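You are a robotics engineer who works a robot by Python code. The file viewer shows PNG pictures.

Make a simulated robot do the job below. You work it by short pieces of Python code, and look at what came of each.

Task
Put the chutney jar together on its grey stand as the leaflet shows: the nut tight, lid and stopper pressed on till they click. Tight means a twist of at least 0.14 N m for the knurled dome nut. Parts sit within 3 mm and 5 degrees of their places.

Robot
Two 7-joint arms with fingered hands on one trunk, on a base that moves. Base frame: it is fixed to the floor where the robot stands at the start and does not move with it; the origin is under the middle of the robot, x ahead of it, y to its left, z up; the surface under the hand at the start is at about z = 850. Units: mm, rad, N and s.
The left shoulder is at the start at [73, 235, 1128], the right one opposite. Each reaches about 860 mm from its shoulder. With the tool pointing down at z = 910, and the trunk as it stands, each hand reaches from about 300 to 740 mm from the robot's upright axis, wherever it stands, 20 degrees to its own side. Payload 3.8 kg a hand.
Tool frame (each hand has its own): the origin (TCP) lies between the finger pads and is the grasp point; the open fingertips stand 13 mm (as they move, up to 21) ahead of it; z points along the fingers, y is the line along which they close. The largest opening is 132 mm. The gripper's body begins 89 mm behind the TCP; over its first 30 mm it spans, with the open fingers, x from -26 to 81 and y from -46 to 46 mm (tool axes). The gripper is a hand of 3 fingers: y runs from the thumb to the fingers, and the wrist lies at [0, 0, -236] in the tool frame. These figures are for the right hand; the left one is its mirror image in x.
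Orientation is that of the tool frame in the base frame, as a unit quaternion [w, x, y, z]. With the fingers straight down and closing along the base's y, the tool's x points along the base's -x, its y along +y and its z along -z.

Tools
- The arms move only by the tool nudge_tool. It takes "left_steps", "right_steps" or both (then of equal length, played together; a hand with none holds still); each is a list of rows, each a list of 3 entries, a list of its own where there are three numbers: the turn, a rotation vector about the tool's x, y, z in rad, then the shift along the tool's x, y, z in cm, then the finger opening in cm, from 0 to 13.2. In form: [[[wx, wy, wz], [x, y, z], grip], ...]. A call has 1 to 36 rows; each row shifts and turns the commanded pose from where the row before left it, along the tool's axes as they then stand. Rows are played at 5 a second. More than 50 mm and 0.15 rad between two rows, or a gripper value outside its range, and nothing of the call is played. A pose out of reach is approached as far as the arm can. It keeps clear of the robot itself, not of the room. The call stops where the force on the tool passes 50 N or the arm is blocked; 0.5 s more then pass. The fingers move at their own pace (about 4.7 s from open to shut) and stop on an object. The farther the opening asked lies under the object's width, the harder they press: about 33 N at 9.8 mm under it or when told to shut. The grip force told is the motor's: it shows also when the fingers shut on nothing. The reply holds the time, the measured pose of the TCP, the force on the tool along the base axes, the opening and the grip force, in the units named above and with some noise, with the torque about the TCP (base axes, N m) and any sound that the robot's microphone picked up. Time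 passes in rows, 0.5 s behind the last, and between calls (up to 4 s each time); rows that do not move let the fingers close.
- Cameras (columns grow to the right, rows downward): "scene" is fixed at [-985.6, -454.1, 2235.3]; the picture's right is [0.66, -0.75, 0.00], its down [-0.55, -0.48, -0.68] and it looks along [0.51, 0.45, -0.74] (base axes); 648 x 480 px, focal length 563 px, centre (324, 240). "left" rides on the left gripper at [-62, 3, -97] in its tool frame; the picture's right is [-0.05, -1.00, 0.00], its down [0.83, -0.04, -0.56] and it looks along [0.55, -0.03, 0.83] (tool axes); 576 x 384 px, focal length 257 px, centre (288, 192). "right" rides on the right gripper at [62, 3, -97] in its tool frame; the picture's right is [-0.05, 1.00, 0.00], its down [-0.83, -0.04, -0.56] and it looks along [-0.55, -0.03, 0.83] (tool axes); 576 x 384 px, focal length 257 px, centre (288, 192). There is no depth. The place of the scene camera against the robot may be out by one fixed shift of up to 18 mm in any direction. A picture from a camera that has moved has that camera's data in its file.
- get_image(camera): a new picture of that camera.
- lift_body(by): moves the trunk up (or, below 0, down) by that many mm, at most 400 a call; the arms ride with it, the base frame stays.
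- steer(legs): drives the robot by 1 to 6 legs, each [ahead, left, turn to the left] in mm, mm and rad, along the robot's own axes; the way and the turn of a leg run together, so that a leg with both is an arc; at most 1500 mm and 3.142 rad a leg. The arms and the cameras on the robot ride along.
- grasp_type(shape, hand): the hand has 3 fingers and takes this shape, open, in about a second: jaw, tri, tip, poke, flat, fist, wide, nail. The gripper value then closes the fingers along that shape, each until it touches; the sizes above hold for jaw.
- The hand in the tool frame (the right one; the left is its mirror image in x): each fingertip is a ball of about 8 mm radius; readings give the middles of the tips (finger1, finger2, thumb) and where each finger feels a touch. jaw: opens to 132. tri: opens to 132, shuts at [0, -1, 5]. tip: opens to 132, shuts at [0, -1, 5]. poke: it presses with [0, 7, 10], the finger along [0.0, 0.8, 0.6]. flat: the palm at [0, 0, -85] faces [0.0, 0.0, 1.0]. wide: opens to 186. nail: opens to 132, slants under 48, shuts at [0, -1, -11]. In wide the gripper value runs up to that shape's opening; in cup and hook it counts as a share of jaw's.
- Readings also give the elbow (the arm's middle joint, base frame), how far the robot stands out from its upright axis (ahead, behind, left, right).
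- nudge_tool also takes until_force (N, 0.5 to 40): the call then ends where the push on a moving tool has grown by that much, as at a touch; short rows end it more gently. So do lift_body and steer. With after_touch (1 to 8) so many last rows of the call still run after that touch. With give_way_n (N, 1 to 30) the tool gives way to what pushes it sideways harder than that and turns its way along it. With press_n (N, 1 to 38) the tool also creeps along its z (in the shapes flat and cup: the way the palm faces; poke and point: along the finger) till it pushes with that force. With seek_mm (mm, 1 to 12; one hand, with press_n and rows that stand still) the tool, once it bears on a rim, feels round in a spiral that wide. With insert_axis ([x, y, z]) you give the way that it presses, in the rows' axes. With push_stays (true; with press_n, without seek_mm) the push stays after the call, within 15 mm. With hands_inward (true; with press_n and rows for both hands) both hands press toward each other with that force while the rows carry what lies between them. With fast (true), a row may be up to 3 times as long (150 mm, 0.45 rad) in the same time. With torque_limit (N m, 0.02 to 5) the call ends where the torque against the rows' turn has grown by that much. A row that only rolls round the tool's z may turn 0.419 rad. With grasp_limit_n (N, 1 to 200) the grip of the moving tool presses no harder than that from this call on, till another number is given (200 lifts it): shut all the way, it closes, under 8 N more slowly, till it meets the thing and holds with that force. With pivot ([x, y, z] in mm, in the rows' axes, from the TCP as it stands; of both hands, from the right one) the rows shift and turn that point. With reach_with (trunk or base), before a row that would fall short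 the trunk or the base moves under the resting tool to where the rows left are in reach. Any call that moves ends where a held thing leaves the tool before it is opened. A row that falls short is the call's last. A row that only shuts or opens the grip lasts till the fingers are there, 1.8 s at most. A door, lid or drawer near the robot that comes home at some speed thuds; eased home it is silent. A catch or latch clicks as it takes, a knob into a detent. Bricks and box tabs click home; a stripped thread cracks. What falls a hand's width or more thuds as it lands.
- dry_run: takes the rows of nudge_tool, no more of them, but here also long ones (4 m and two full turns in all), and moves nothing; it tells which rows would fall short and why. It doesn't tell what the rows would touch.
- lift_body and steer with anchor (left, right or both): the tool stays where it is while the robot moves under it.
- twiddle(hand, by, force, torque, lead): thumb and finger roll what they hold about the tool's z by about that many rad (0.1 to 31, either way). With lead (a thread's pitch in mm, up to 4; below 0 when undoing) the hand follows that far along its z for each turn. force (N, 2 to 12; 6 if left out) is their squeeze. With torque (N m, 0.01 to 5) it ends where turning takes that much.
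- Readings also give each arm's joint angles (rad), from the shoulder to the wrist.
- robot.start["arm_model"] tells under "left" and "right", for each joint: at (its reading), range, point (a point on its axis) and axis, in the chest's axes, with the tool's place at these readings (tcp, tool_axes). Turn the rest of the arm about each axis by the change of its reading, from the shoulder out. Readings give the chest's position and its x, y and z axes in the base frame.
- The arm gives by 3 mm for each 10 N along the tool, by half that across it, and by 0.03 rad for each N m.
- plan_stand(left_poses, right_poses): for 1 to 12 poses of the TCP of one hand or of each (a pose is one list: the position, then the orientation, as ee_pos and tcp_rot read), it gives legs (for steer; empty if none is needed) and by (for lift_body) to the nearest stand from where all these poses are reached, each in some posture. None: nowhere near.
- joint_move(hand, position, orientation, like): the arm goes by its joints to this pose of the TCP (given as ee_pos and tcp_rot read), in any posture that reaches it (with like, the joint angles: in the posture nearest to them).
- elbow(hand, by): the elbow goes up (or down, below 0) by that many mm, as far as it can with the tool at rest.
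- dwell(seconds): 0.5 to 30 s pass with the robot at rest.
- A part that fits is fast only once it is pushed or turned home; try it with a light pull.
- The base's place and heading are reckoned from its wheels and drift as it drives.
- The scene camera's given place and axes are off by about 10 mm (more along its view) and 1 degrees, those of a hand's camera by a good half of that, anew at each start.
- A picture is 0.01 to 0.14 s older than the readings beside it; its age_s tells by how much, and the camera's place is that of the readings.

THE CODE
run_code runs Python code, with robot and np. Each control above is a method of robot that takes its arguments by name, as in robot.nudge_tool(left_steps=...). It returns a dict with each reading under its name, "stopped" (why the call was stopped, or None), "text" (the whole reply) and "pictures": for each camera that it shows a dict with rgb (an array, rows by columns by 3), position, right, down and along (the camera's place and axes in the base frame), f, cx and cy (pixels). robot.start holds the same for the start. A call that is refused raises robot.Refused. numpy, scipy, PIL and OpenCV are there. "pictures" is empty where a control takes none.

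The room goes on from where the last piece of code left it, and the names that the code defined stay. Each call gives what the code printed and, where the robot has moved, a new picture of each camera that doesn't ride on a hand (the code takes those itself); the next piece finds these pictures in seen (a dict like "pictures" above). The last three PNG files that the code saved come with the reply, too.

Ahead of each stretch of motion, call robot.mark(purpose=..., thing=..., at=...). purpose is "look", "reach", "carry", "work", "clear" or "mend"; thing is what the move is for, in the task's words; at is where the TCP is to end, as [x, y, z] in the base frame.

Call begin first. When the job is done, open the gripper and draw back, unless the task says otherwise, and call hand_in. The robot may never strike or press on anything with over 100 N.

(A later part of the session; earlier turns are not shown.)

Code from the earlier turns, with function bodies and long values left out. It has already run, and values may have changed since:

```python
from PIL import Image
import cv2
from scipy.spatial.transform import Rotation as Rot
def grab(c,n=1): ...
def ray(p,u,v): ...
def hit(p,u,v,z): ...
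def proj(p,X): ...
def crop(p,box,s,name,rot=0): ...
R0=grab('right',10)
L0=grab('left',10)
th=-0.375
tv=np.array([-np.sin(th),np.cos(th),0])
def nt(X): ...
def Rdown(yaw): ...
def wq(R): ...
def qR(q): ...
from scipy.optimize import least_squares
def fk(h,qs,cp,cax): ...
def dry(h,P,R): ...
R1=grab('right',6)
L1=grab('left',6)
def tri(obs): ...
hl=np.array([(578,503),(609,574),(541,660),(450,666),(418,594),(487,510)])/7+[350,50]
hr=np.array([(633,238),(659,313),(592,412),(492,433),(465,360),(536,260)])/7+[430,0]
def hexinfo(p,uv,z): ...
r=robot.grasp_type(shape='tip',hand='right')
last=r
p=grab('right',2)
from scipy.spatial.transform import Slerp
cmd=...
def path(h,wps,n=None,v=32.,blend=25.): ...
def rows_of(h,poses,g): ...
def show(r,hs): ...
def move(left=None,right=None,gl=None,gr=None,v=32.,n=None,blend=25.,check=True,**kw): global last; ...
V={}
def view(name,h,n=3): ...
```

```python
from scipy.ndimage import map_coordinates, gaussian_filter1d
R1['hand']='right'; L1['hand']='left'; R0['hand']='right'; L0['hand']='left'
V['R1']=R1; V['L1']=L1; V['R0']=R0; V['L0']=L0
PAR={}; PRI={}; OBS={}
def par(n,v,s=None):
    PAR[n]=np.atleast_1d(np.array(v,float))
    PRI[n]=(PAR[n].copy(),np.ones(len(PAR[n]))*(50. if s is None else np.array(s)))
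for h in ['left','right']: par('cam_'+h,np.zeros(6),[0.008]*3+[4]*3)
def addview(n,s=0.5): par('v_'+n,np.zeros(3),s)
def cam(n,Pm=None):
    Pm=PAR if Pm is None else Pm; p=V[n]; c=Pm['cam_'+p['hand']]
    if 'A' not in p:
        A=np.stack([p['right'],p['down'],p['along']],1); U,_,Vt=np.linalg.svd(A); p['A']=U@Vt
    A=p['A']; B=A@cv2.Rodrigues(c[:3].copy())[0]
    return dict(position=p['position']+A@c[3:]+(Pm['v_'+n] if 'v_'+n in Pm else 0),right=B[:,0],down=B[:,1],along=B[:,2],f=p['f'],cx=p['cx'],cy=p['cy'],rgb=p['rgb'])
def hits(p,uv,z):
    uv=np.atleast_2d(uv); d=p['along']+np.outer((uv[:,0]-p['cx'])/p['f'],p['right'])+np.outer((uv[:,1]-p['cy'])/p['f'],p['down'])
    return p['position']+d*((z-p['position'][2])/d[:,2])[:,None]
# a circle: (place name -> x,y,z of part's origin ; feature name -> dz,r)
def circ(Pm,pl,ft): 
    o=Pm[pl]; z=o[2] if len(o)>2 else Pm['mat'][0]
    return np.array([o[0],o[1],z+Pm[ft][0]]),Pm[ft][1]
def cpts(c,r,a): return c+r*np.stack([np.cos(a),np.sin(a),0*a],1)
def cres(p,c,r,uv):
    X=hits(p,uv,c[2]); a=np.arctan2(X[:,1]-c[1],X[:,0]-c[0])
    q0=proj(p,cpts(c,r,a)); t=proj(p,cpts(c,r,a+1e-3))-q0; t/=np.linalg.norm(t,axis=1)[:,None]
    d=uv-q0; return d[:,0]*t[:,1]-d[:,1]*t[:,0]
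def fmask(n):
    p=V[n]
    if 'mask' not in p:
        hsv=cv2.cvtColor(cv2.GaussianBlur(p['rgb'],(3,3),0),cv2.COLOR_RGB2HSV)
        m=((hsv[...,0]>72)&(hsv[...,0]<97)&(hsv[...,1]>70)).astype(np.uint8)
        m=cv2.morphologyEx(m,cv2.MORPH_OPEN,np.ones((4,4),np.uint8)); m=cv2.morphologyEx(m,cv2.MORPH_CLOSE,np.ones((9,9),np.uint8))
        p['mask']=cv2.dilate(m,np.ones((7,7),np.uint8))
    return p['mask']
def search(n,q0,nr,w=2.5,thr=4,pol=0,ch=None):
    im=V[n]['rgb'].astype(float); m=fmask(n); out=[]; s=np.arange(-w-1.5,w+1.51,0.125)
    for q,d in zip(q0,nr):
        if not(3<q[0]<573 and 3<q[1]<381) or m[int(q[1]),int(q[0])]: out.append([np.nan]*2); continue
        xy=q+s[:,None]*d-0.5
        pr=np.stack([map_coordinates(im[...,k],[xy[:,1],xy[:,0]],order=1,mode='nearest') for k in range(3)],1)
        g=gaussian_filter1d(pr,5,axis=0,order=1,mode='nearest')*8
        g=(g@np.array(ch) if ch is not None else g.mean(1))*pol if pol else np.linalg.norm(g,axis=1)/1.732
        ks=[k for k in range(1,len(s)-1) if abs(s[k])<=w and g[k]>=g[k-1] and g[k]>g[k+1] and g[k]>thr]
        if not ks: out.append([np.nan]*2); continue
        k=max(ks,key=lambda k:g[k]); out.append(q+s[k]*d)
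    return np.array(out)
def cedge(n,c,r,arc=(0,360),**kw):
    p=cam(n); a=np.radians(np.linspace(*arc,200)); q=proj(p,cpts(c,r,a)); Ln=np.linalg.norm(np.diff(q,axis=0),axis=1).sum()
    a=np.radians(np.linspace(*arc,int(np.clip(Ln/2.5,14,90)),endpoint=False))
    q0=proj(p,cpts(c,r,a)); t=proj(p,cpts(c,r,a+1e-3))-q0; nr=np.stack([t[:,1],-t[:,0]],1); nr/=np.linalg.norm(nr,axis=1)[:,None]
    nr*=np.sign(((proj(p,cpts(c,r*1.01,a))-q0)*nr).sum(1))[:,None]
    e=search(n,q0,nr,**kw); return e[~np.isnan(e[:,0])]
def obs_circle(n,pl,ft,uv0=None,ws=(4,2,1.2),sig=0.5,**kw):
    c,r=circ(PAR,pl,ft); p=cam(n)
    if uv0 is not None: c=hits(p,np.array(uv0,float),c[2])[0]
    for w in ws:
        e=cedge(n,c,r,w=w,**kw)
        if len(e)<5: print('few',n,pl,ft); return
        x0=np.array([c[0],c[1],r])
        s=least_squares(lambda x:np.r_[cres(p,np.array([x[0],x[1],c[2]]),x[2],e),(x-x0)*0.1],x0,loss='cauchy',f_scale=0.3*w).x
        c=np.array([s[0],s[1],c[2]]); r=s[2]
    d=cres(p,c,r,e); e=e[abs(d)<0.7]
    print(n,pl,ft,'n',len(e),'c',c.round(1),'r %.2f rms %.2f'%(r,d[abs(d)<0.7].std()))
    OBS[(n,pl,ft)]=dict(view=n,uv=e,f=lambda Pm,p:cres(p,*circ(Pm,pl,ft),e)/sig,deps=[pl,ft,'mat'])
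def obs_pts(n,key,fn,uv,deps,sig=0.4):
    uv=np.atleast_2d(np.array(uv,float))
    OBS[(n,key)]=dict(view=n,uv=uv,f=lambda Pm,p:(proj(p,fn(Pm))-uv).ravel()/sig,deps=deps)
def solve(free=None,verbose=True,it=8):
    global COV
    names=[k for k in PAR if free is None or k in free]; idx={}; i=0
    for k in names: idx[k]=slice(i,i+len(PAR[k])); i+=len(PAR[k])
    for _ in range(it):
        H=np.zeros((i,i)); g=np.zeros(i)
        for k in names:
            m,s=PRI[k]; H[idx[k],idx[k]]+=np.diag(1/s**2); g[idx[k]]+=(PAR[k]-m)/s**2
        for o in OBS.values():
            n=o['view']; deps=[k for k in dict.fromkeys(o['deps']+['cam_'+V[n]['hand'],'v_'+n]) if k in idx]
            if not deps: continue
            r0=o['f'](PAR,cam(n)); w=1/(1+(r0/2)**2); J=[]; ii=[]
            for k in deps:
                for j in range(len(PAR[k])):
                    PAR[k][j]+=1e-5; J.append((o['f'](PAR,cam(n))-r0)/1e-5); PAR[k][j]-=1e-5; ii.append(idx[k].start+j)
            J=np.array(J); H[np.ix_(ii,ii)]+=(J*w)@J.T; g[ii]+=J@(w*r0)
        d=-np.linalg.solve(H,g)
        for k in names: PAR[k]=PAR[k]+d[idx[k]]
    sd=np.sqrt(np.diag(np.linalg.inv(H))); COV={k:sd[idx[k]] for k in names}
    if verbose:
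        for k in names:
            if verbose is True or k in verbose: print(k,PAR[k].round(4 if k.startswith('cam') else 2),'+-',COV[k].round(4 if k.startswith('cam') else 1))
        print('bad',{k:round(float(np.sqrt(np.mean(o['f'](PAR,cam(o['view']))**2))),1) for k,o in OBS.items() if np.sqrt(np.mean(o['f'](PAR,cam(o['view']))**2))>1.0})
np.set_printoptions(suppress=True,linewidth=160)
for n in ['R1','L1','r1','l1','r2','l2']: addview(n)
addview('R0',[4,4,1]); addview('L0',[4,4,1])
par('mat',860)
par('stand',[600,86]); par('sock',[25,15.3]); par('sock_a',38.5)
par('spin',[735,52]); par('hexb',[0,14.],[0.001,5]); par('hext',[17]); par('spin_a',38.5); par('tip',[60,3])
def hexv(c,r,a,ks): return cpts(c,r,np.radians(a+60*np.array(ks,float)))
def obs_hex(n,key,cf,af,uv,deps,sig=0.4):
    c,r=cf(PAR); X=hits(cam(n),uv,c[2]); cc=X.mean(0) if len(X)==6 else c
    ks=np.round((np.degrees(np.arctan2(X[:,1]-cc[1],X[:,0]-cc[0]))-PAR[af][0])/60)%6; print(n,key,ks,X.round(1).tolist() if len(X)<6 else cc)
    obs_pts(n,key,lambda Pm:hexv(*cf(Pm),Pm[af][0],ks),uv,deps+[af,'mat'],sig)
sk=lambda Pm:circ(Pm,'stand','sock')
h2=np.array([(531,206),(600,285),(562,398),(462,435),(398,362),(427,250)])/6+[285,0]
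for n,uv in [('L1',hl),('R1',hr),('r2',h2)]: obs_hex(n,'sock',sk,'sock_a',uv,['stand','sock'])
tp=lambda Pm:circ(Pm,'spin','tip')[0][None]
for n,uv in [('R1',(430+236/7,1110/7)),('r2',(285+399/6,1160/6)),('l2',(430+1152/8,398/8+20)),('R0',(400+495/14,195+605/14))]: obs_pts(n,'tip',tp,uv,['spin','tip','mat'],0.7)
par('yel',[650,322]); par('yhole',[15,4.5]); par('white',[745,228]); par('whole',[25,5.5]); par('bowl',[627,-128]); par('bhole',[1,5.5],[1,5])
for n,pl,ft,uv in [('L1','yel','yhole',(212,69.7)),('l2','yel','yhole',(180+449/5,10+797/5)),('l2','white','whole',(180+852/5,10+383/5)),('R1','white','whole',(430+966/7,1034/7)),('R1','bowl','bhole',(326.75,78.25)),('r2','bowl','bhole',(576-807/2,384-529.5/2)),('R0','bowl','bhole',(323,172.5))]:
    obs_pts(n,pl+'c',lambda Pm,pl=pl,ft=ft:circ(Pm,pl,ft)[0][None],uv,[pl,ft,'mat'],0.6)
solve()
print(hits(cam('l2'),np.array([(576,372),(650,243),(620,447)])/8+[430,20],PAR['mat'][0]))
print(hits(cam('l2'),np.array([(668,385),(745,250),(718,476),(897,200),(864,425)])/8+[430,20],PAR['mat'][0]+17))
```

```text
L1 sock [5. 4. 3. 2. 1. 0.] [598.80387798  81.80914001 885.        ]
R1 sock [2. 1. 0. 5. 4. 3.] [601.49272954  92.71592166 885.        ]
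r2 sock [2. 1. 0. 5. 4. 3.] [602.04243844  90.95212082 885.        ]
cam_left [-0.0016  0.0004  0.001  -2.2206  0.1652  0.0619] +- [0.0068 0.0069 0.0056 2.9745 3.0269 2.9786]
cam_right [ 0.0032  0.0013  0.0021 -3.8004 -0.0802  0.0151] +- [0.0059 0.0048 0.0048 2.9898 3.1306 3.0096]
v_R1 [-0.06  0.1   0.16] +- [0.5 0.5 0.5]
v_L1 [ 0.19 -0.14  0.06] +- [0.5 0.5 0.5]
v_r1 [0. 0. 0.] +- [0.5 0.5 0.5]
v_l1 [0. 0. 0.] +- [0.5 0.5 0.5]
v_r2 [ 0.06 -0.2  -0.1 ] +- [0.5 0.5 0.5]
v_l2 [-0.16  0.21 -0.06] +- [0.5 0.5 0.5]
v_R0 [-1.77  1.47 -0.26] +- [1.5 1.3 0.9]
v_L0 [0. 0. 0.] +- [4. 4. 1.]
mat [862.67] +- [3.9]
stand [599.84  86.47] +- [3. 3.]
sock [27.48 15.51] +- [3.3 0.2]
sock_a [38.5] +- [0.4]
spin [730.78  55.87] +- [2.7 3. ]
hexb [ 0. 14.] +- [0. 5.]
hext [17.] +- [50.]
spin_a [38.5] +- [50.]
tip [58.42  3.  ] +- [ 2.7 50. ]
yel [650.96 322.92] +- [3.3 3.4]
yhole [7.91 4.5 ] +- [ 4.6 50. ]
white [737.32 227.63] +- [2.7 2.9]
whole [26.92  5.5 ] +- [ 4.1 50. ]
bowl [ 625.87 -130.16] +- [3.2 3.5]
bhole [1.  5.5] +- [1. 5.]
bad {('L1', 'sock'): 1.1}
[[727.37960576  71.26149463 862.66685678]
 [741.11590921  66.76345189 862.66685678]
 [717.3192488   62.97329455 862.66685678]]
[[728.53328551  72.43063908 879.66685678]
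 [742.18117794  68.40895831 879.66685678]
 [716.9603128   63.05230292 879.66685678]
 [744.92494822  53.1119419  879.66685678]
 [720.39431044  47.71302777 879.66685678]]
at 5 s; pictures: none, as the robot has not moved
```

```python
hb=lambda Pm:circ(Pm,'spin','hexb')
ht=lambda Pm:(circ(Pm,'spin','hexb')[0]+[0,0,Pm['hext'][0]],Pm['hexb'][1])
dh=['spin','hexb','hext']
obs_hex('l2','hb',hb,'spin_a',np.array([(576,372),(650,243),(620,447)])/8+[430,20],dh)
obs_hex('l2','ht',ht,'spin_a',np.array([(668,385),(745,250),(718,476),(897,200),(864,425)])/8+[430,20],dh)
obs_hex('r2','hb',hb,'spin_a',np.array([(360,948),(295,973)])/6+[285,0],dh)
obs_hex('r2','ht',ht,'spin_a',np.array([(427,1020),(292,1068),(309,1008),(376,983)])/6+[285,0],dh)
obs_hex('R1','hb',hb,'spin_a',np.array([(22,1012),(132,937),(65,950)])/7+[430,0],dh)
obs_hex('R1','ht',ht,'spin_a',np.array([(88,1085)])/7+[430,0],dh)
solve(verbose=False)
def init_c(n,pl,ft,uv,dz):
    uv=np.array(uv,float); p=cam(n); o=PAR[pl]; z0=o[2] if len(o)>2 else PAR['mat'][0]
    s=least_squares(lambda x:np.r_[cres(p,np.array([o[0],o[1],z0+x[0]]),x[1],uv),(x[0]-dz)*0.05],[dz,20.]); par(ft,s.x); print(ft,s.x.round(1),s.fun.round(1))
init_c('r2','stand','srim',np.array([(903,200),(420,718),(750,590),(140,565)])/6+[285,0],18)
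init_c('r2','stand','sring',np.array([(780,230),(205,330),(480,608),(640,510),(300,555)])/6+[285,0],22)
init_c('r2','stand','sboss',np.array([(362,330),(636,290),(510,162),(470,474)])/6+[285,0],27)
init_c('l2','white','wrim',np.array([(572,390),(1167,310),(915,40),(835,668)])/5+[180,10],35)
init_c('l2','white','wrimi',np.array([(596,390),(1145,310),(915,68),(835,650)])/5+[180,10],35)
init_c('l2','white','wfloor',np.array([(615,390),(1098,310),(900,105),(830,613)])/5+[180,10],27)
init_c('l2','yel','yrim',np.array([(339,775),(563,775),(448,676),(452,877)])/5+[180,10],2)
init_c('r1','bowl','brim',np.array([(576,165),(753,160),(668,67),(660,255)])/2,45)
par('green',tri([(cam('l2'),430+345/8,20+385/8),(cam('r2'),285+640/6,1018/6)])[0][:2]); print(tri([(cam('l2'),430+345/8,20+385/8),(cam('r2'),285+640/6,1018/6)]))
init_c('l2','green','gtop',np.array([(180,450),(400,212),(508,320),(280,560)])/8+[430,20],18)
par('red',hits(cam('l2'),[180+128/5,10+575/5],PAR['mat'][0]+3)[0][:2]); par('rtop',[3,12.5],[1,5])
def overlay(n,items,box,s,name,pts=()):
    p=cam(n); im=Image.fromarray(p['rgb']).crop(box); im=np.array(im.resize((im.width*s,im.height*s),Image.BICUBIC))
    for it in items:
        c,r=circ(PAR,*it) if isinstance(it[0],str) else it
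        for u in (proj(p,cpts(np.array(c,float),r,np.linspace(0,6.283,int(np.clip(r*3,24,100)))))-box[:2])*s: cv2.circle(im,(int(u[0]),int(u[1])),1,(255,0,255),-1)
    for X in pts:
        u=(proj(p,X)-box[:2])*s; cv2.drawMarker(im,(int(u[0]),int(u[1])),(255,255,0),cv2.MARKER_CROSS,9,1)
    Image.fromarray(im).save(name)
for n in ['r1','R1','r2','L1','l1']:
    obs_circle(n,'stand','sring',ws=(2,1.2),pol=1)
    obs_circle(n,'stand','sboss',ws=(2,1.2),pol=-1,thr=2)
for n in ['L1','l1','l2']:
    obs_circle(n,'yel','yrim',pol=-1); obs_circle(n,'white','wrim',pol=-1,thr=15)
obs_circle('l2','white','wrimi',pol=1,ws=(2,1.2)); obs_circle('l2','white','wfloor',pol=-1,ws=(2,1.2))
obs_circle('r2','white','wrim',pol=-1,thr=15)
for n in ['r2','l2']: obs_circle(n,'green','gtop',pol=-1,ch=[0,1,-0.5],ws=(2,1.2))
for n in ['r1','R1']: obs_circle(n,'bowl','brim',pol=-1,ch=[1,0,0],thr=8)
for n in ['l2','L1']: obs_circle(n,'red','rtop',pol=-1,ch=[1,0,0],thr=8)
solve()
allc=[('stand','srim'),('stand','sring'),('stand','sboss'),('white','wrim'),('yel','yrim'),('green','gtop'),('bowl','brim'),('red','rtop'),('spin','tip')]
hp=lambda: list(hexv(*sk(PAR),PAR['sock_a'][0],range(6)))+list(hexv(*ht(PAR),PAR['spin_a'][0],range(6)))
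overlay('r2',allc,(60,0,576,220),3,'a.png',hp()); overlay('l2',allc,(180,0,576,230),4,'b.png',hp()); overlay('r1',allc,(270,0,576,180),4,'c.png',hp())
```

```text
l2 hb [1. 0. 2.] [[727.4, 71.3, 862.7], [741.1, 66.8, 862.7], [717.3, 63.0, 862.7]]
l2 ht [1. 0. 2. 5. 3.] [[728.5, 72.4, 879.7], [742.2, 68.4, 879.7], [717.0, 63.1, 879.7], [744.9, 53.1, 879.7], [720.4, 47.7, 879.7]]
r2 hb [2. 3.] [[716.3, 61.2, 862.7], [719.4, 47.2, 862.7]]
r2 ht [1. 4. 3. 2.] [[726.5, 70.9, 879.7], [732.2, 42.6, 879.7], [718.8, 47.5, 879.7], [715.8, 61.3, 879.7]]
R1 hb [4. 2. 3.] [[733.4, 41.5, 862.7], [716.7, 61.2, 862.7], [719.0, 47.2, 862.7]]
R1 ht [5.] [[743.9, 50.6, 879.7]]
srim [21.1 64.1] [ 1.5  0.6 -2.2 -0.3  0.2]
sring [20.3 44. ] [-1.2  0.  -0.8  1.9  0.3 -0.1]
sboss [28.5 21. ] [ 0.3  0.3 -0.2 -0.3  0.1]
wrim [37.7 53.2] [ 0.4 -0.2 -0.3  0.2  0.1]
wrimi [38.1 49.3] [ 0.9 -0.3 -0.7  0.4  0.2]
wfloor [29.3 44.5] [-0.  -0.1  0.1  0.1  0.1]
yrim [-1.9 28.1] [ 0.4 -0.2 -0.1 -0.2 -0.2]
brim [54.5 52.2] [ 0.  -0.1  0.   0.   0.5]
(array([735.30938856, 113.17326862, 882.67739377]), [array([-0.9,  0.8]), array([-0.4,  0.6])])
gtop [20.6 18.2] [ 0.4 -0.3  0.4 -0.5  0.1]
r1 stand sring n 81 c [602.7  88.  883.1] r 44.43 rms 0.33
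r1 stand sboss n 47 c [601.9  85.8 891.3] r 21.02 rms 0.17
R1 stand sring n 79 c [601.8  88.5 883.1] r 44.53 rms 0.31
R1 stand sboss n 47 c [601.   86.4 891.3] r 21.16 rms 0.18
r2 stand sring n 71 c [601.5  87.1 883.1] r 44.86 rms 0.22
r2 stand sboss n 61 c [600.9  86.9 891.3] r 21.06 rms 0.18
L1 stand sring n 79 c [599.2  85.6 883.1] r 44.53 rms 0.31
L1 stand sboss n 46 c [601.   87.3 891.3] r 20.92 rms 0.21
l1 stand sring n 85 c [599.5  85.3 883.1] r 44.44 rms 0.28
l1 stand sboss n 46 c [601.3  86.9 891.3] r 20.89 rms 0.18
L1 yel yrim n 67 c [651.2 323.6 860.9] r 27.69 rms 0.10
L1 white wrim n 27 c [736.3 228.1 900.5] r 52.86 rms 0.10
l1 yel yrim n 67 c [651.4 322.7 860.9] r 27.62 rms 0.12
l1 white wrim n 30 c [736.2 227.4 900.5] r 52.68 rms 0.09
l2 yel yrim n 52 c [651.3 322.8 860.9] r 27.81 rms 0.10
l2 white wrim n 90 c [738.4 227.6 900.5] r 52.96 rms 0.09
l2 white wrimi n 82 c [738.5 227.6 900.9] r 49.43 rms 0.13
l2 white wfloor n 77 c [738.5 228.  892.1] r 44.67 rms 0.13
r2 white wrim n 35 c [739.  228.7 900.5] r 54.19 rms 0.13
r2 green gtop n 20 c [735.5 113.2 883.4] r 18.76 rms 0.26
l2 green gtop n 38 c [735.5 113.2 883.4] r 18.01 rms 0.24
r1 bowl brim n 90 c [ 627.8 -129.4  917.4] r 52.58 rms 0.14
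R1 bowl brim n 88 c [ 626.6 -129.9  917.4] r 52.78 rms 0.14
l2 red rtop n 30 c [714.7 383.5 865.8] r 13.47 rms 0.13
L1 red rtop n 12 c [714.4 384.2 865.8] r 13.80 rms 0.13
cam_left [ 0.0126  0.0084  0.009  -1.973   2.573   1.5609] +- [0.0022 0.0025 0.0029 2.3773 2.5092 2.7028]
cam_right [ 0.0143  0.0029  0.0032 -7.1356  3.305   2.4422] +- [0.0022 0.0022 0.0028 2.3798 2.6024 2.7233]
v_R1 [ 0.47  0.34 -0.47] +- [0.3 0.3 0.3]
v_L1 [ 0.39 -0.45 -0.08] +- [0.3 0.3 0.3]
v_r1 [-0.69 -0.36  0.67] +- [0.3 0.3 0.3]
v_l1 [0.21 0.47 0.4 ] +- [0.3 0.3 0.3]
v_r2 [ 0.25 -0.18 -0.27] +- [0.4 0.5 0.4]
v_l2 [-0.63  0.14 -0.32] +- [0.4 0.4 0.3]
v_R0 [-0.16  2.38  0.27] +- [1.3 1.1 0.9]
v_L0 [0. 0. 0.] +- [4. 4. 1.]
mat [863.02] +- [3.1]
stand [600.57  83.11] +- [2.4 2.3]
sock [27.66 15.51] +- [0.5 0.1]
sock_a [38.23] +- [0.4]
spin [729.86  52.87] +- [2.1 2.1]
hexb [-0.   14.73] +- [0.  0.1]
hext [15.96] +- [0.4]
spin_a [40.13] +- [0.5]
tip [59.23  3.  ] +- [ 0.6 50. ]
yel [653.39 318.85] +- [2.5 2.6]
yhole [8.99 4.5 ] +- [ 1.4 50. ]
white [737.3 224.4] +- [2.2 2.3]
whole [25.73  5.5 ] +- [ 0.9 50. ]
bowl [ 626.51 -132.85] +- [2.3 2.2]
bhole [0.42 5.5 ] +- [0.8 5. ]
srim [21.14 64.1 ] +- [50. 50.]
sring [22.37 44.29] +- [0.4 0.2]
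sboss [27.54 21.1 ] +- [0.4 0.1]
wrim [37.32 53.09] +- [0.4 0.2]
wrimi [37.27 49.65] +- [0.5 0.2]
wfloor [27.54 45.04] +- [0.5 0.2]
yrim [ 0.92 27.27] +- [0.7 0.1]
brim [51.46 52.87] +- [2.2 0.4]
green [733.74 108.63] +- [2.1 2.2]
gtop [19.99 18.28] +- [0.4 0.1]
red [715.43 379.09] +- [2.5 2.7]
rtop [ 4.04 13.26] +- [0.7 0.1]
bad {('L1', 'sock'): 1.4, ('R1', 'tip'): 1.8, ('l2', 'hb'): 1.2, ('l2', 'ht'): 1.6, ('r2', 'ht'): 1.4}
at 5 s; pictures: a.png, b.png, c.png
```

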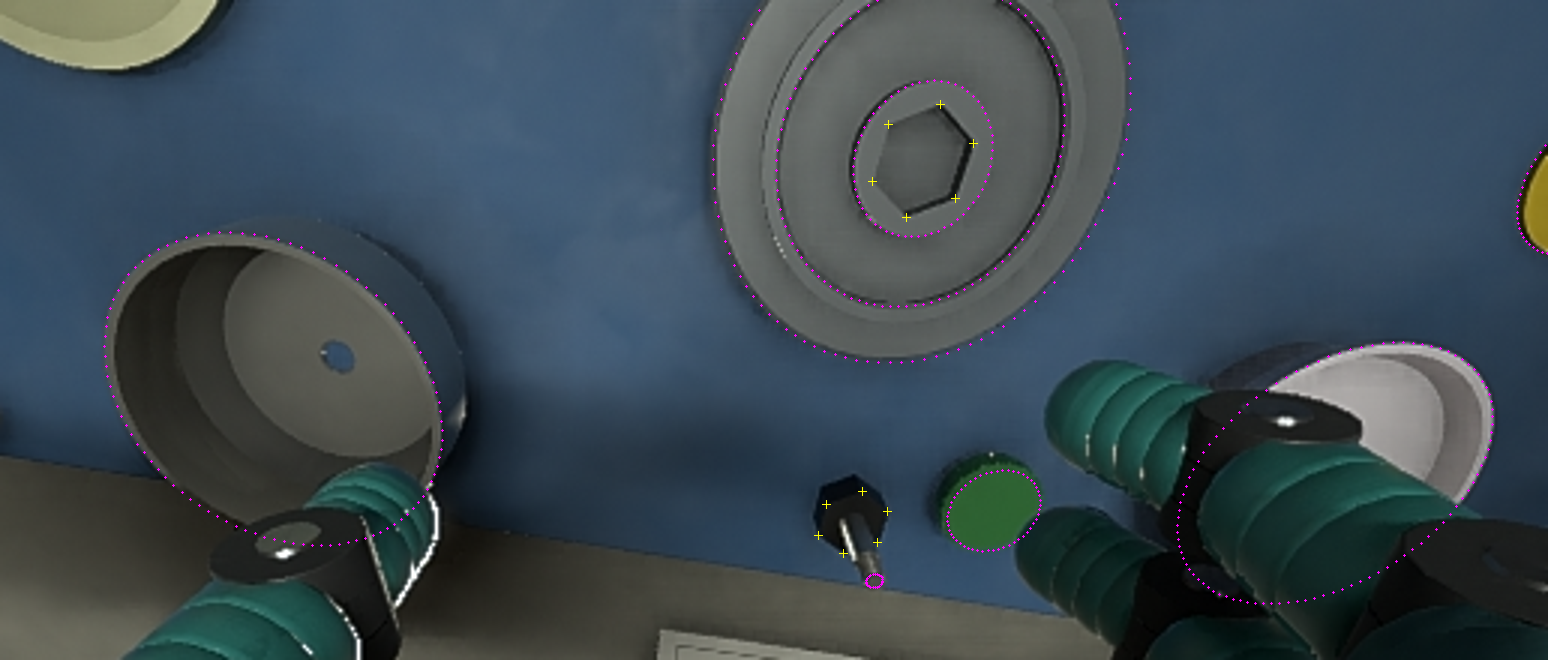

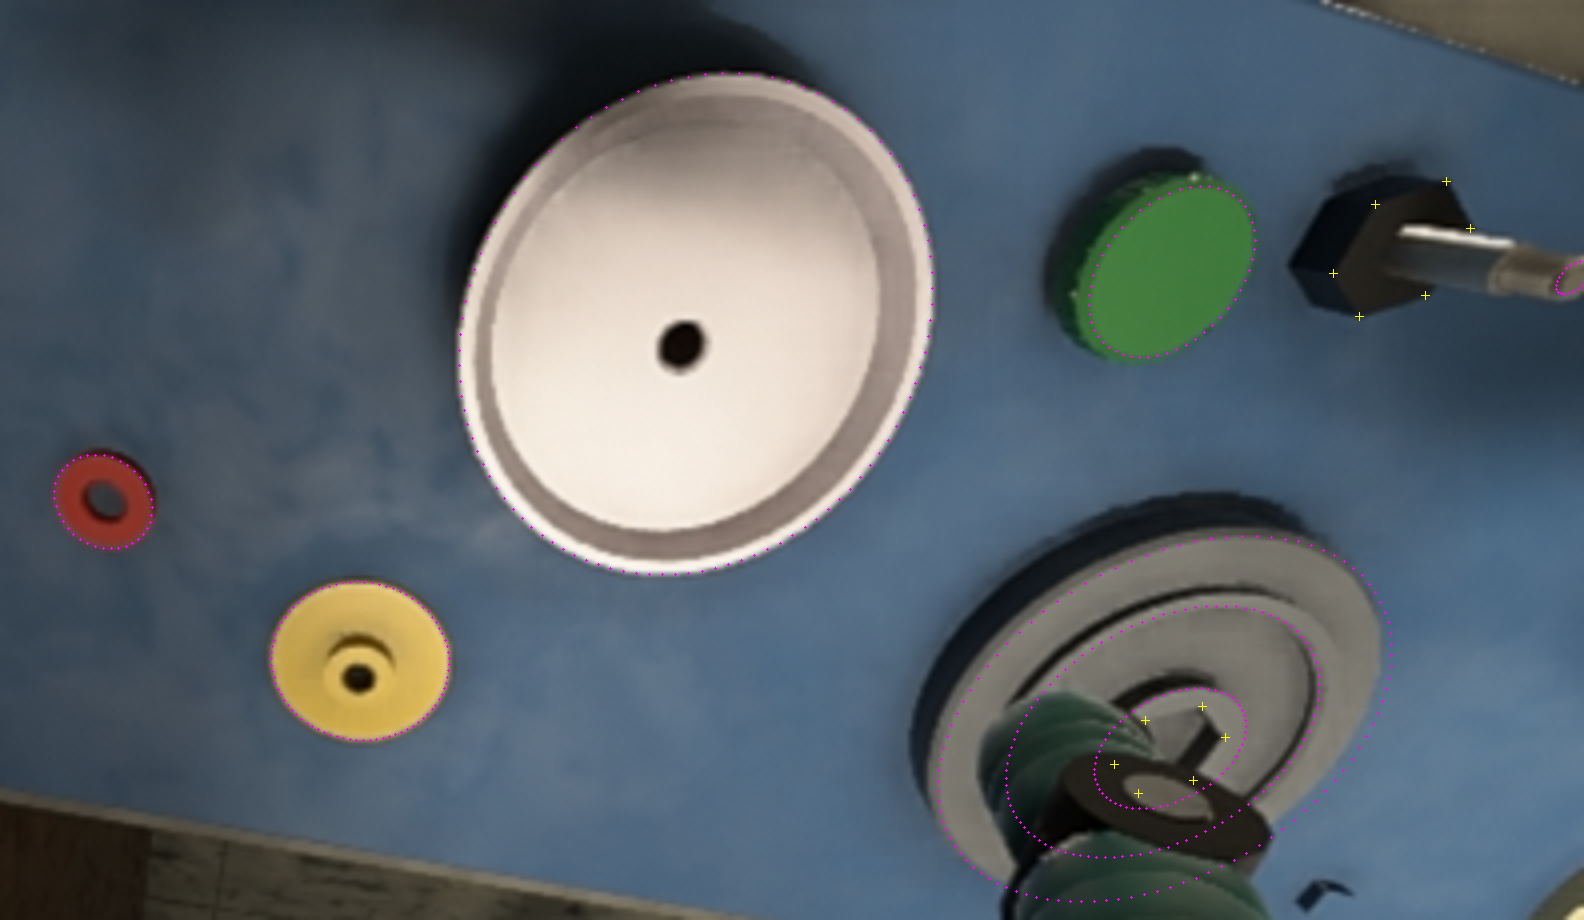

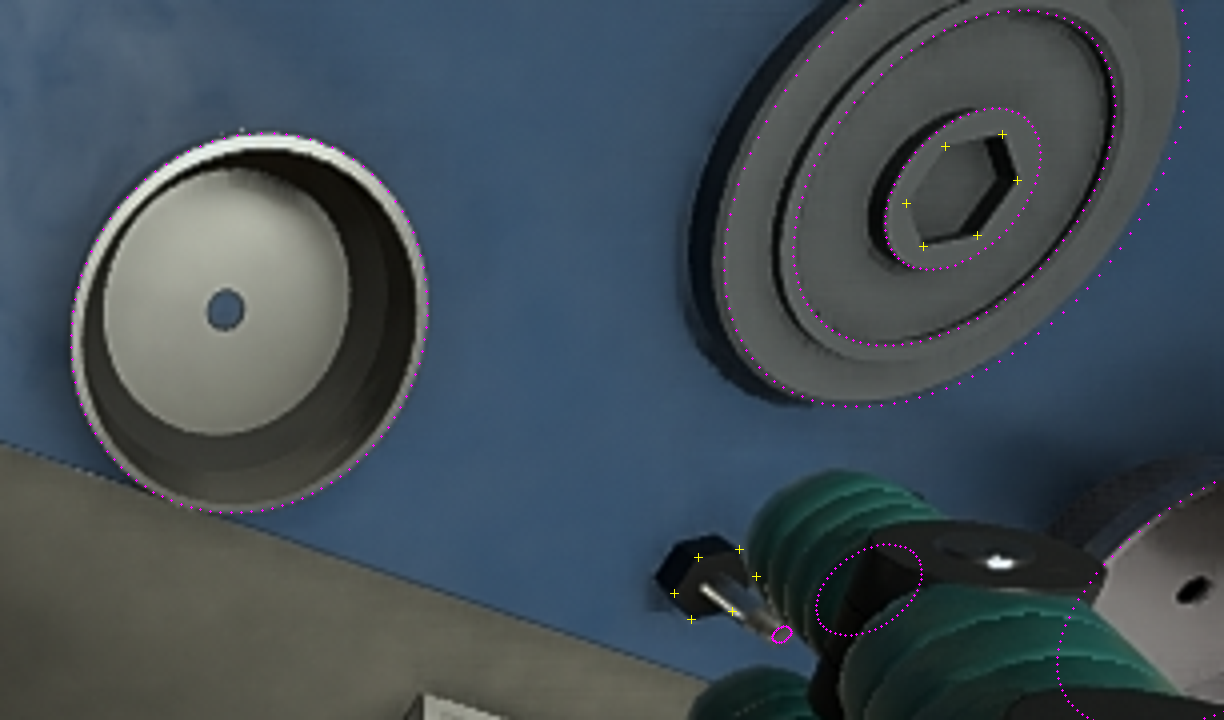

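```python
def shift(a,b,box):
    g=lambda p:cv2.cvtColor(p['rgb'][box[1]:box[3],box[0]:box[2]],cv2.COLOR_RGB2GRAY).astype(np.float32)
    M=np.eye(2,3,dtype=np.float32); _,M=cv2.findTransformECC(g(a),g(b),M,cv2.MOTION_TRANSLATION); return M[:,2]
print(shift(V['R1'],V['r1'],(280,25,385,135)),shift(V['R1'],V['r1'],(440,0,570,105)),shift(V['L1'],V['l1'],(180,30,250,105)),shift(V['L1'],V['l1'],(360,60,480,165)))
for n in ['r1','r2','l1','l2']:
    p=V[n]; t,Rt,_=fk(p['hand'],p['j'],np.array([174.5,-0.5,1119]),last['chest axes']); print(n,t.round(1),p['ee'],p['position'].round(1),(Rt.T@(p['position']-t)).round(1))
print(last['chest position'],last['chest axes'],last['trunk travel left (down, up)'])
MP={'left':np.array([-62,3,-97.]),'right':np.array([62,3,-97.])}
MA={h:Rdown(0).as_matrix().T@V[n]['A'] for h,n in [('left','l1'),('right','r1')]}
print(MA)
def tcam(n,Pm=None):
    Pm=PAR if Pm is None else Pm; p=V[n]; h=p['hand']; c=Pm['cam_'+h]; A=MA[h]; B=A@cv2.Rodrigues(c[:3].copy())[0]
    return dict(position=MP[h]+A@c[3:],right=B[:,0],down=B[:,1],along=B[:,2],f=p['f'],cx=p['cx'],cy=p['cy'],rgb=p['rgb'])
def sph(p,C,r,a):
    d=C-p['position']; D=np.linalg.norm(d); d/=D; e1=np.cross(p['down'],d); e1/=np.linalg.norm(e1); e2=np.cross(d,e1)
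    return proj(p,p['position']+d*np.sqrt(D*D-r*r)+r*(np.outer(np.cos(a),e1)+np.outer(np.sin(a),e2)))
def tipsview(n,name,box=(90,100,520,240),s=3,r=8):
    p=tcam(n); im=Image.fromarray((255*(p['rgb']/255.)**0.7).astype(np.uint8)).crop(box); im=np.array(im.resize((im.width*s,im.height*s),Image.BICUBIC))
    for C in V[n]['tips']:
        for u in (sph(p,C.astype(float),r,np.linspace(0,6.28,40))-box[:2])*s: cv2.circle(im,(int(u[0]),int(u[1])),1,(255,0,255),-1)
    Image.fromarray(im).save(name)
tipsview('r1','a.png'); tipsview('r2','b.png'); tipsview('l1','c.png')
```

```text
[ 0.04733787 -0.59651434] [ 0.31122476 -0.5453415 ] [0.01998195 0.6068278 ] [-0.09810153  0.5601378 ]
r1 [ 621.1 -179.9 1146.5] [ 622.  -179.4 1144.3] [ 560.4 -176.1 1241.9] [ 60.4   3.7 -95.6]
r2 [ 622.2    9.4 1058.3] [ 621.    10.  1059.6] [ 561.3   22.8 1158.6] [  62.3    3.9 -100.3]
l1 [ 638.1  237.7 1073.8] [ 638.3  238.6 1072.8] [ 699.9  242.3 1168.2] [-62.2   4.5 -94.1]
l2 [ 736.8  284.3 1047.8] [ 737.7  285.3 1049.2] [ 798.7  276.4 1147.1] [-61.7   4.2 -99.6]
[175.0, -0.1, 1119.5] [[0.9317, -0.0007, -0.3633], [0.0007, 1.0, 0.0001], [0.3633, -0.0003, 0.9317]] [-416.0, 66.0]
{'left': array([[-0.05213619,  0.83079858,  0.55412592],
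       [-0.99863997, -0.04326704, -0.02908921],
       [-0.00019188, -0.55488889,  0.83192445]]), 'right': array([[-0.05161971, -0.83018743, -0.5550894 ],
       [ 0.99866669, -0.04318553, -0.02828157],
       [-0.00049282, -0.55580918,  0.83130976]])}
at 5 s; pictures: a.png, b.png, c.png
```

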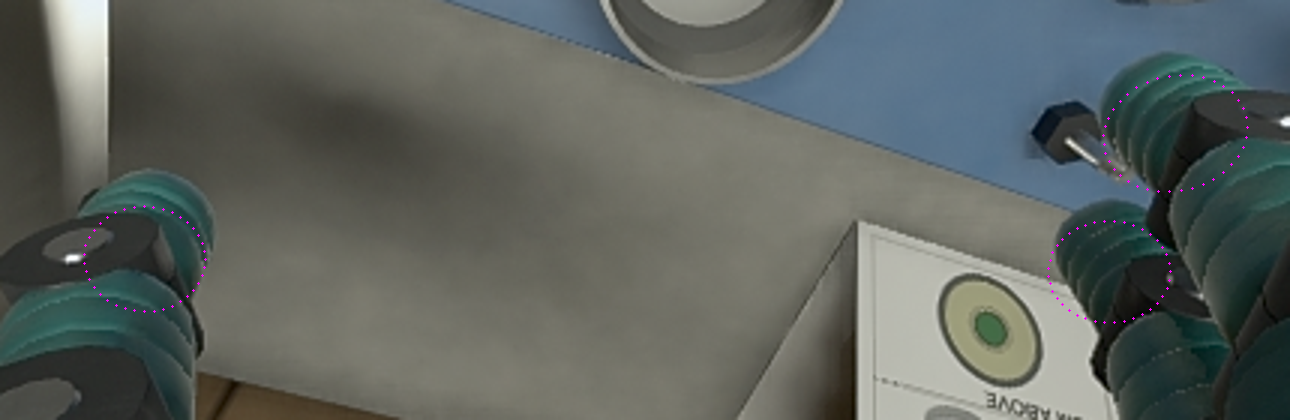

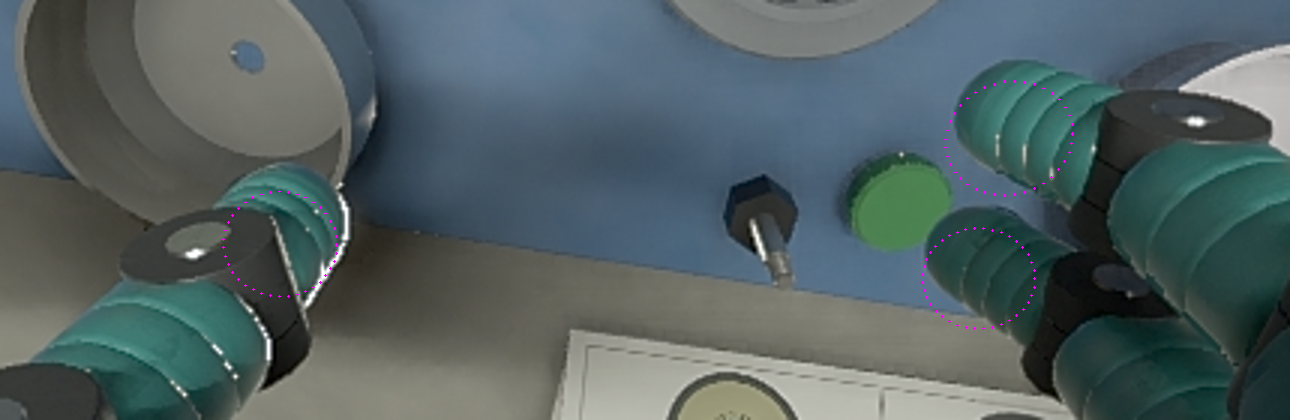

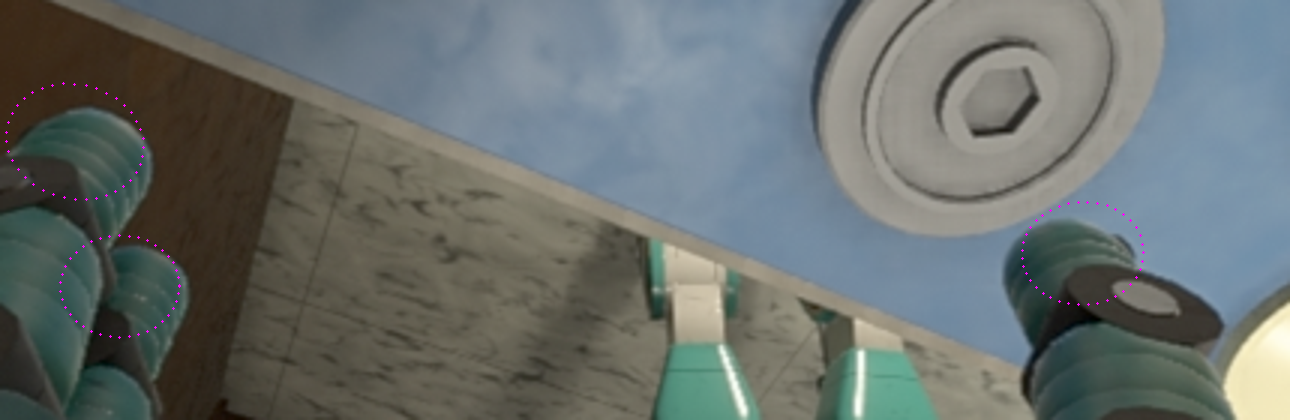

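```python
par('tipr',8,0.5)
def obs_tip(n,i,uv,sig=1.0):
    uv=np.array(uv,float); C=V[n]['tips'][i].astype(float)
    def f(Pm,p):
        p=tcam(n,Pm); d=p['along']+np.outer((uv[:,0]-p['cx'])/p['f'],p['right'])+np.outer((uv[:,1]-p['cy'])/p['f'],p['down']); d/=np.linalg.norm(d,axis=1)[:,None]
        return (np.linalg.norm(np.cross(d,C-p['position']),axis=1)-Pm['tipr'][0])/sig
    OBS[(n,'ftip',i)]=dict(view=n,uv=uv,f=f,deps=['tipr'])
T={'r1':[[(1101,108),(1112,80),(1135,60),(1168,52)],[(1056,245),(1065,220),(1085,204),(1110,199)],[(214,222),(203,192),(180,175),(150,170)]],
'r2':[[(954,120),(965,87),(990,65),(968,152)],[(925,255),(936,225),(962,208),(935,283)],[(349,215),(338,187),(315,168),(290,164)]],
'l1':[[(151,160),(140,130),(115,112),(85,108)],[(188,295),(178,265),(155,249),(130,246)],[(1004,270),(1015,243),(1040,225),(1070,220)]]}
for n in T:
    for i in range(3): obs_tip(n,i,np.array(T[n][i])/3+[90,100])
for n in ['R1','L1','r1','l1','r2','l2']: addview(n,0.9)
for k in [k for k in OBS if 'sring' in k]: del OBS[k]
solve(verbose=[k for k in PAR])
tipsview('r1','a.png'); tipsview('r2','b.png'); tipsview('l1','c.png')
```

```text
cam_left [ 0.0087  0.0079  0.0043 -0.9543  0.015  -2.8612] +- [0.0027 0.0025 0.0025 0.6765 0.6509 0.9578]
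cam_right [ 0.0055  0.0003 -0.0056 -7.7313  6.7317  1.25  ] +- [0.0031 0.002  0.0023 0.4346 0.5819 0.9924]
v_R1 [ 0.52  0.5  -0.33] +- [0.6 0.6 0.6]
v_L1 [ 0.21 -1.13  0.12] +- [0.5 0.5 0.5]
v_r1 [-0.77 -0.29  0.95] +- [0.6 0.6 0.6]
v_l1 [-0.01 -0.19  0.62] +- [0.5 0.5 0.5]
v_r2 [ 0.02  0.18 -1.04] +- [0.5 0.5 0.6]
v_l2 [ 0.1   0.87 -0.31] +- [0.6 0.6 0.6]
v_R0 [-1.47  1.26 -0.01] +- [1.4 1.1 0.9]
v_L0 [0. 0. 0.] +- [4. 4. 1.]
mat [863.64] +- [1.3]
stand [604.14  80.93] +- [0.7 0.6]
sock [27.28 15.55] +- [0.5 0.1]
sock_a [38.66] +- [0.4]
spin [734.72  51.58] +- [0.8 0.6]
hexb [-0.   14.78] +- [0.  0.1]
hext [15.83] +- [0.4]
spin_a [41.35] +- [0.5]
tip [59.42  3.  ] +- [ 0.6 50. ]
yel [655.86 318.83] +- [0.9 0.9]
yhole [8.21 4.5 ] +- [ 1.4 50. ]
white [741.12 223.61] +- [0.8 0.7]
whole [25.29  5.5 ] +- [ 0.9 50. ]
bowl [ 631.24 -135.56] +- [1.  0.8]
bhole [1.63 5.5 ] +- [0.9 5. ]
srim [21.14 64.1 ] +- [50. 50.]
sring [20.29 44.03] +- [50. 50.]
sboss [27.29 21.17] +- [0.5 0.1]
wrim [36.3  53.65] +- [0.5 0.2]
wrimi [36.35 50.17] +- [0.5 0.2]
wfloor [26.53 45.5 ] +- [0.5 0.2]
yrim [ 0.18 27.56] +- [0.7 0.1]
brim [53.9  52.91] +- [2.3 0.4]
green [738.25 107.41] +- [0.8 0.6]
gtop [19.71 18.38] +- [0.4 0.1]
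red [718.37 379.83] +- [1.  1.1]
rtop [ 3.5  13.42] +- [0.7 0.1]
tipr [7.99] +- [0.4]
bad {('L1', 'sock'): 1.1, ('R1', 'tip'): 1.3, ('l2', 'hb'): 1.3, ('l2', 'ht'): 1.3}
at 5 s; pictures: a.png, b.png, c.png
```

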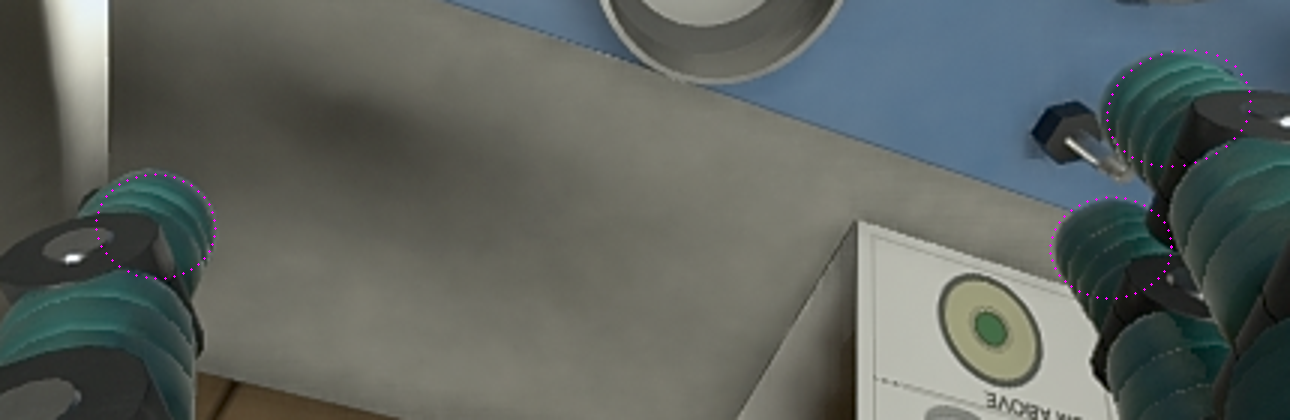

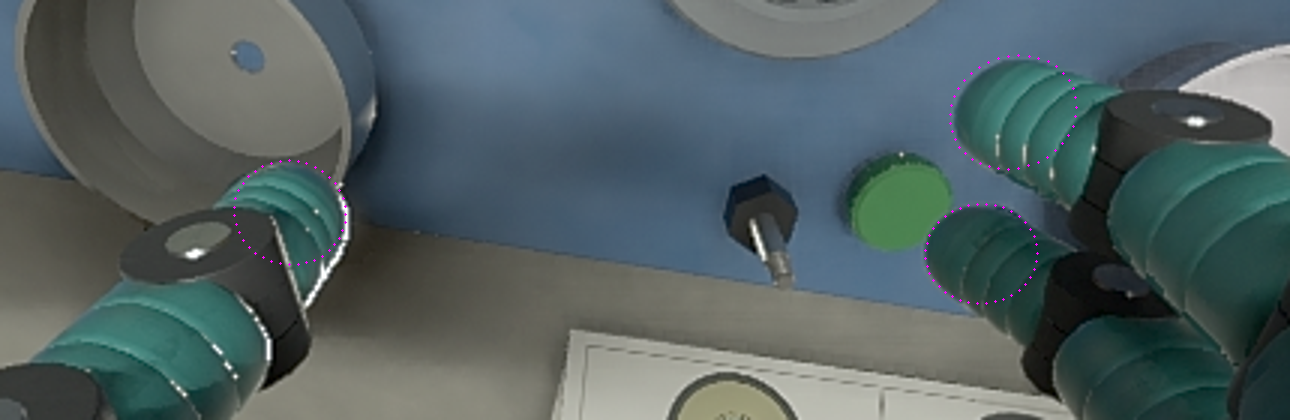

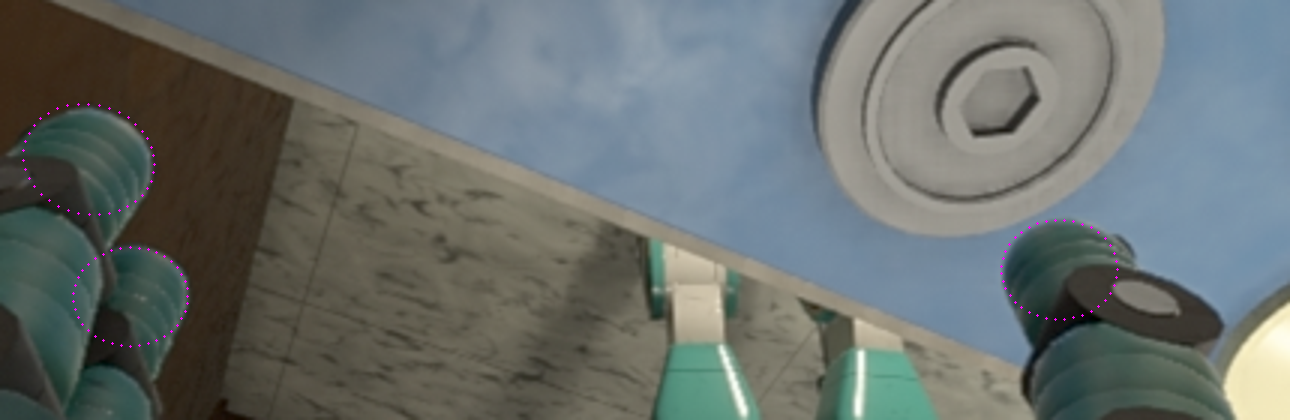

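```python
print(nt(tri([(cam('r2'),280.5,210),(cam('r1'),376,174)])[0]))
ys=np.radians(-78.8)
robot.mark(purpose="reach",thing="spindle",at=[734.7,51.6,880])
move(right=[([725,48,985],Rdown(ys*0.9)),([734.7,51.6,945],Rdown(ys))],gr=4.4)
view('r3','right'); addview('r3',0.9)
overlay('r3',allc,(0,0,576,384),2,'a.png',hp())
```

```text
[753. 250. 855.]
t 8.2 stopped None
  right pos [734.4, 50.4, 945.7] cmd [734.7  51.6 945. ] rot [0.0, 0.636, 0.772, -0.001] F [-0.3, 0.8, 0.1] T [-0.03, -0.03, 0.01] w 43.5 gf 0.0
    tips [[12.1, 29.6, 4.8], [-12.1, 29.9, 5.1], [-0.2, -30.5, 4.1]] elbow [535.6, -169.1, 1182.4] t=38 q [2.133, 0.351, -1.51, 0.84, 1.847, -1.536, 0.73]
  > right joints allow a turn about the tool's z of: [2.269, -3.665]
r3 cam [ 725.2  112.5 1042.9] mount [ 62.6   2.7 -97.3]
at 8 s; pictures: scene, a.png
```

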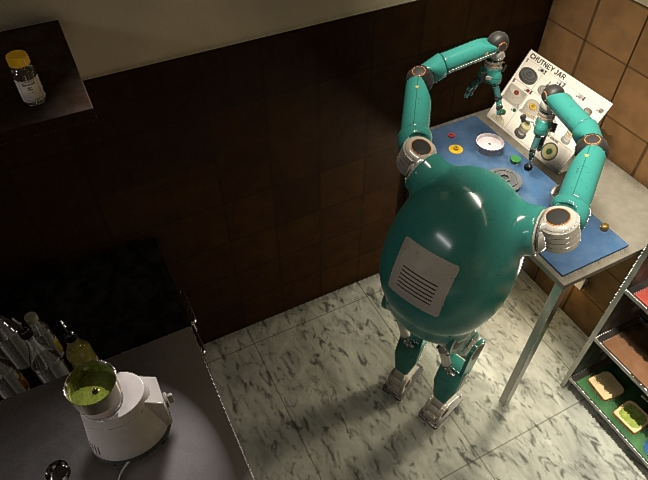

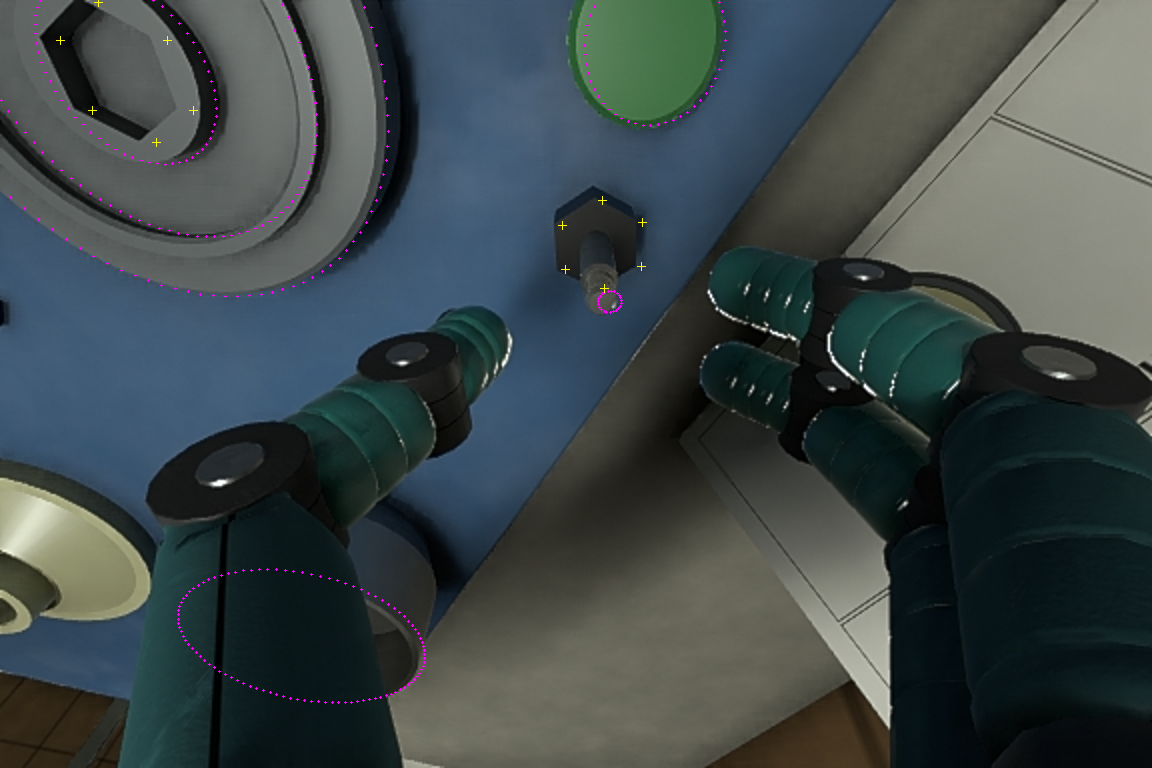

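```python
def cropg(n,box,s,name,g=0.7):
    crop((255*(V[n]['rgb']/255.)**g).astype(np.uint8),box,s,name)
cropg('r3',(220,80,400,210),7,'a.png'); cropg('r3',(0,0,120,100),8,'b.png'); tipsview('r3','c.png')
view('l3','left'); print(shift(V['l2'],V['l3'],(180,100,300,200)), last['chest position'],last['chest axes'],last['robot x, y, heading'],last['left_joint angles'])
```

```text
l3 cam [ 798.3  276.3 1147.4] mount [-61.1   3.  -98.2]
[-0.18059567 -0.06271957] [174.9, -0.4, 1119.4] [[0.9304, -0.0007, -0.3665], [0.0007, 1.0, 0.0], [0.3665, -0.0002, 0.9304]] [148.2, -5.3, -0.002] [1.99, 1.138, -1.21, 1.223, -1.415, 1.824, -1.204]
at 8 s; pictures: a.png, b.png, c.png
```

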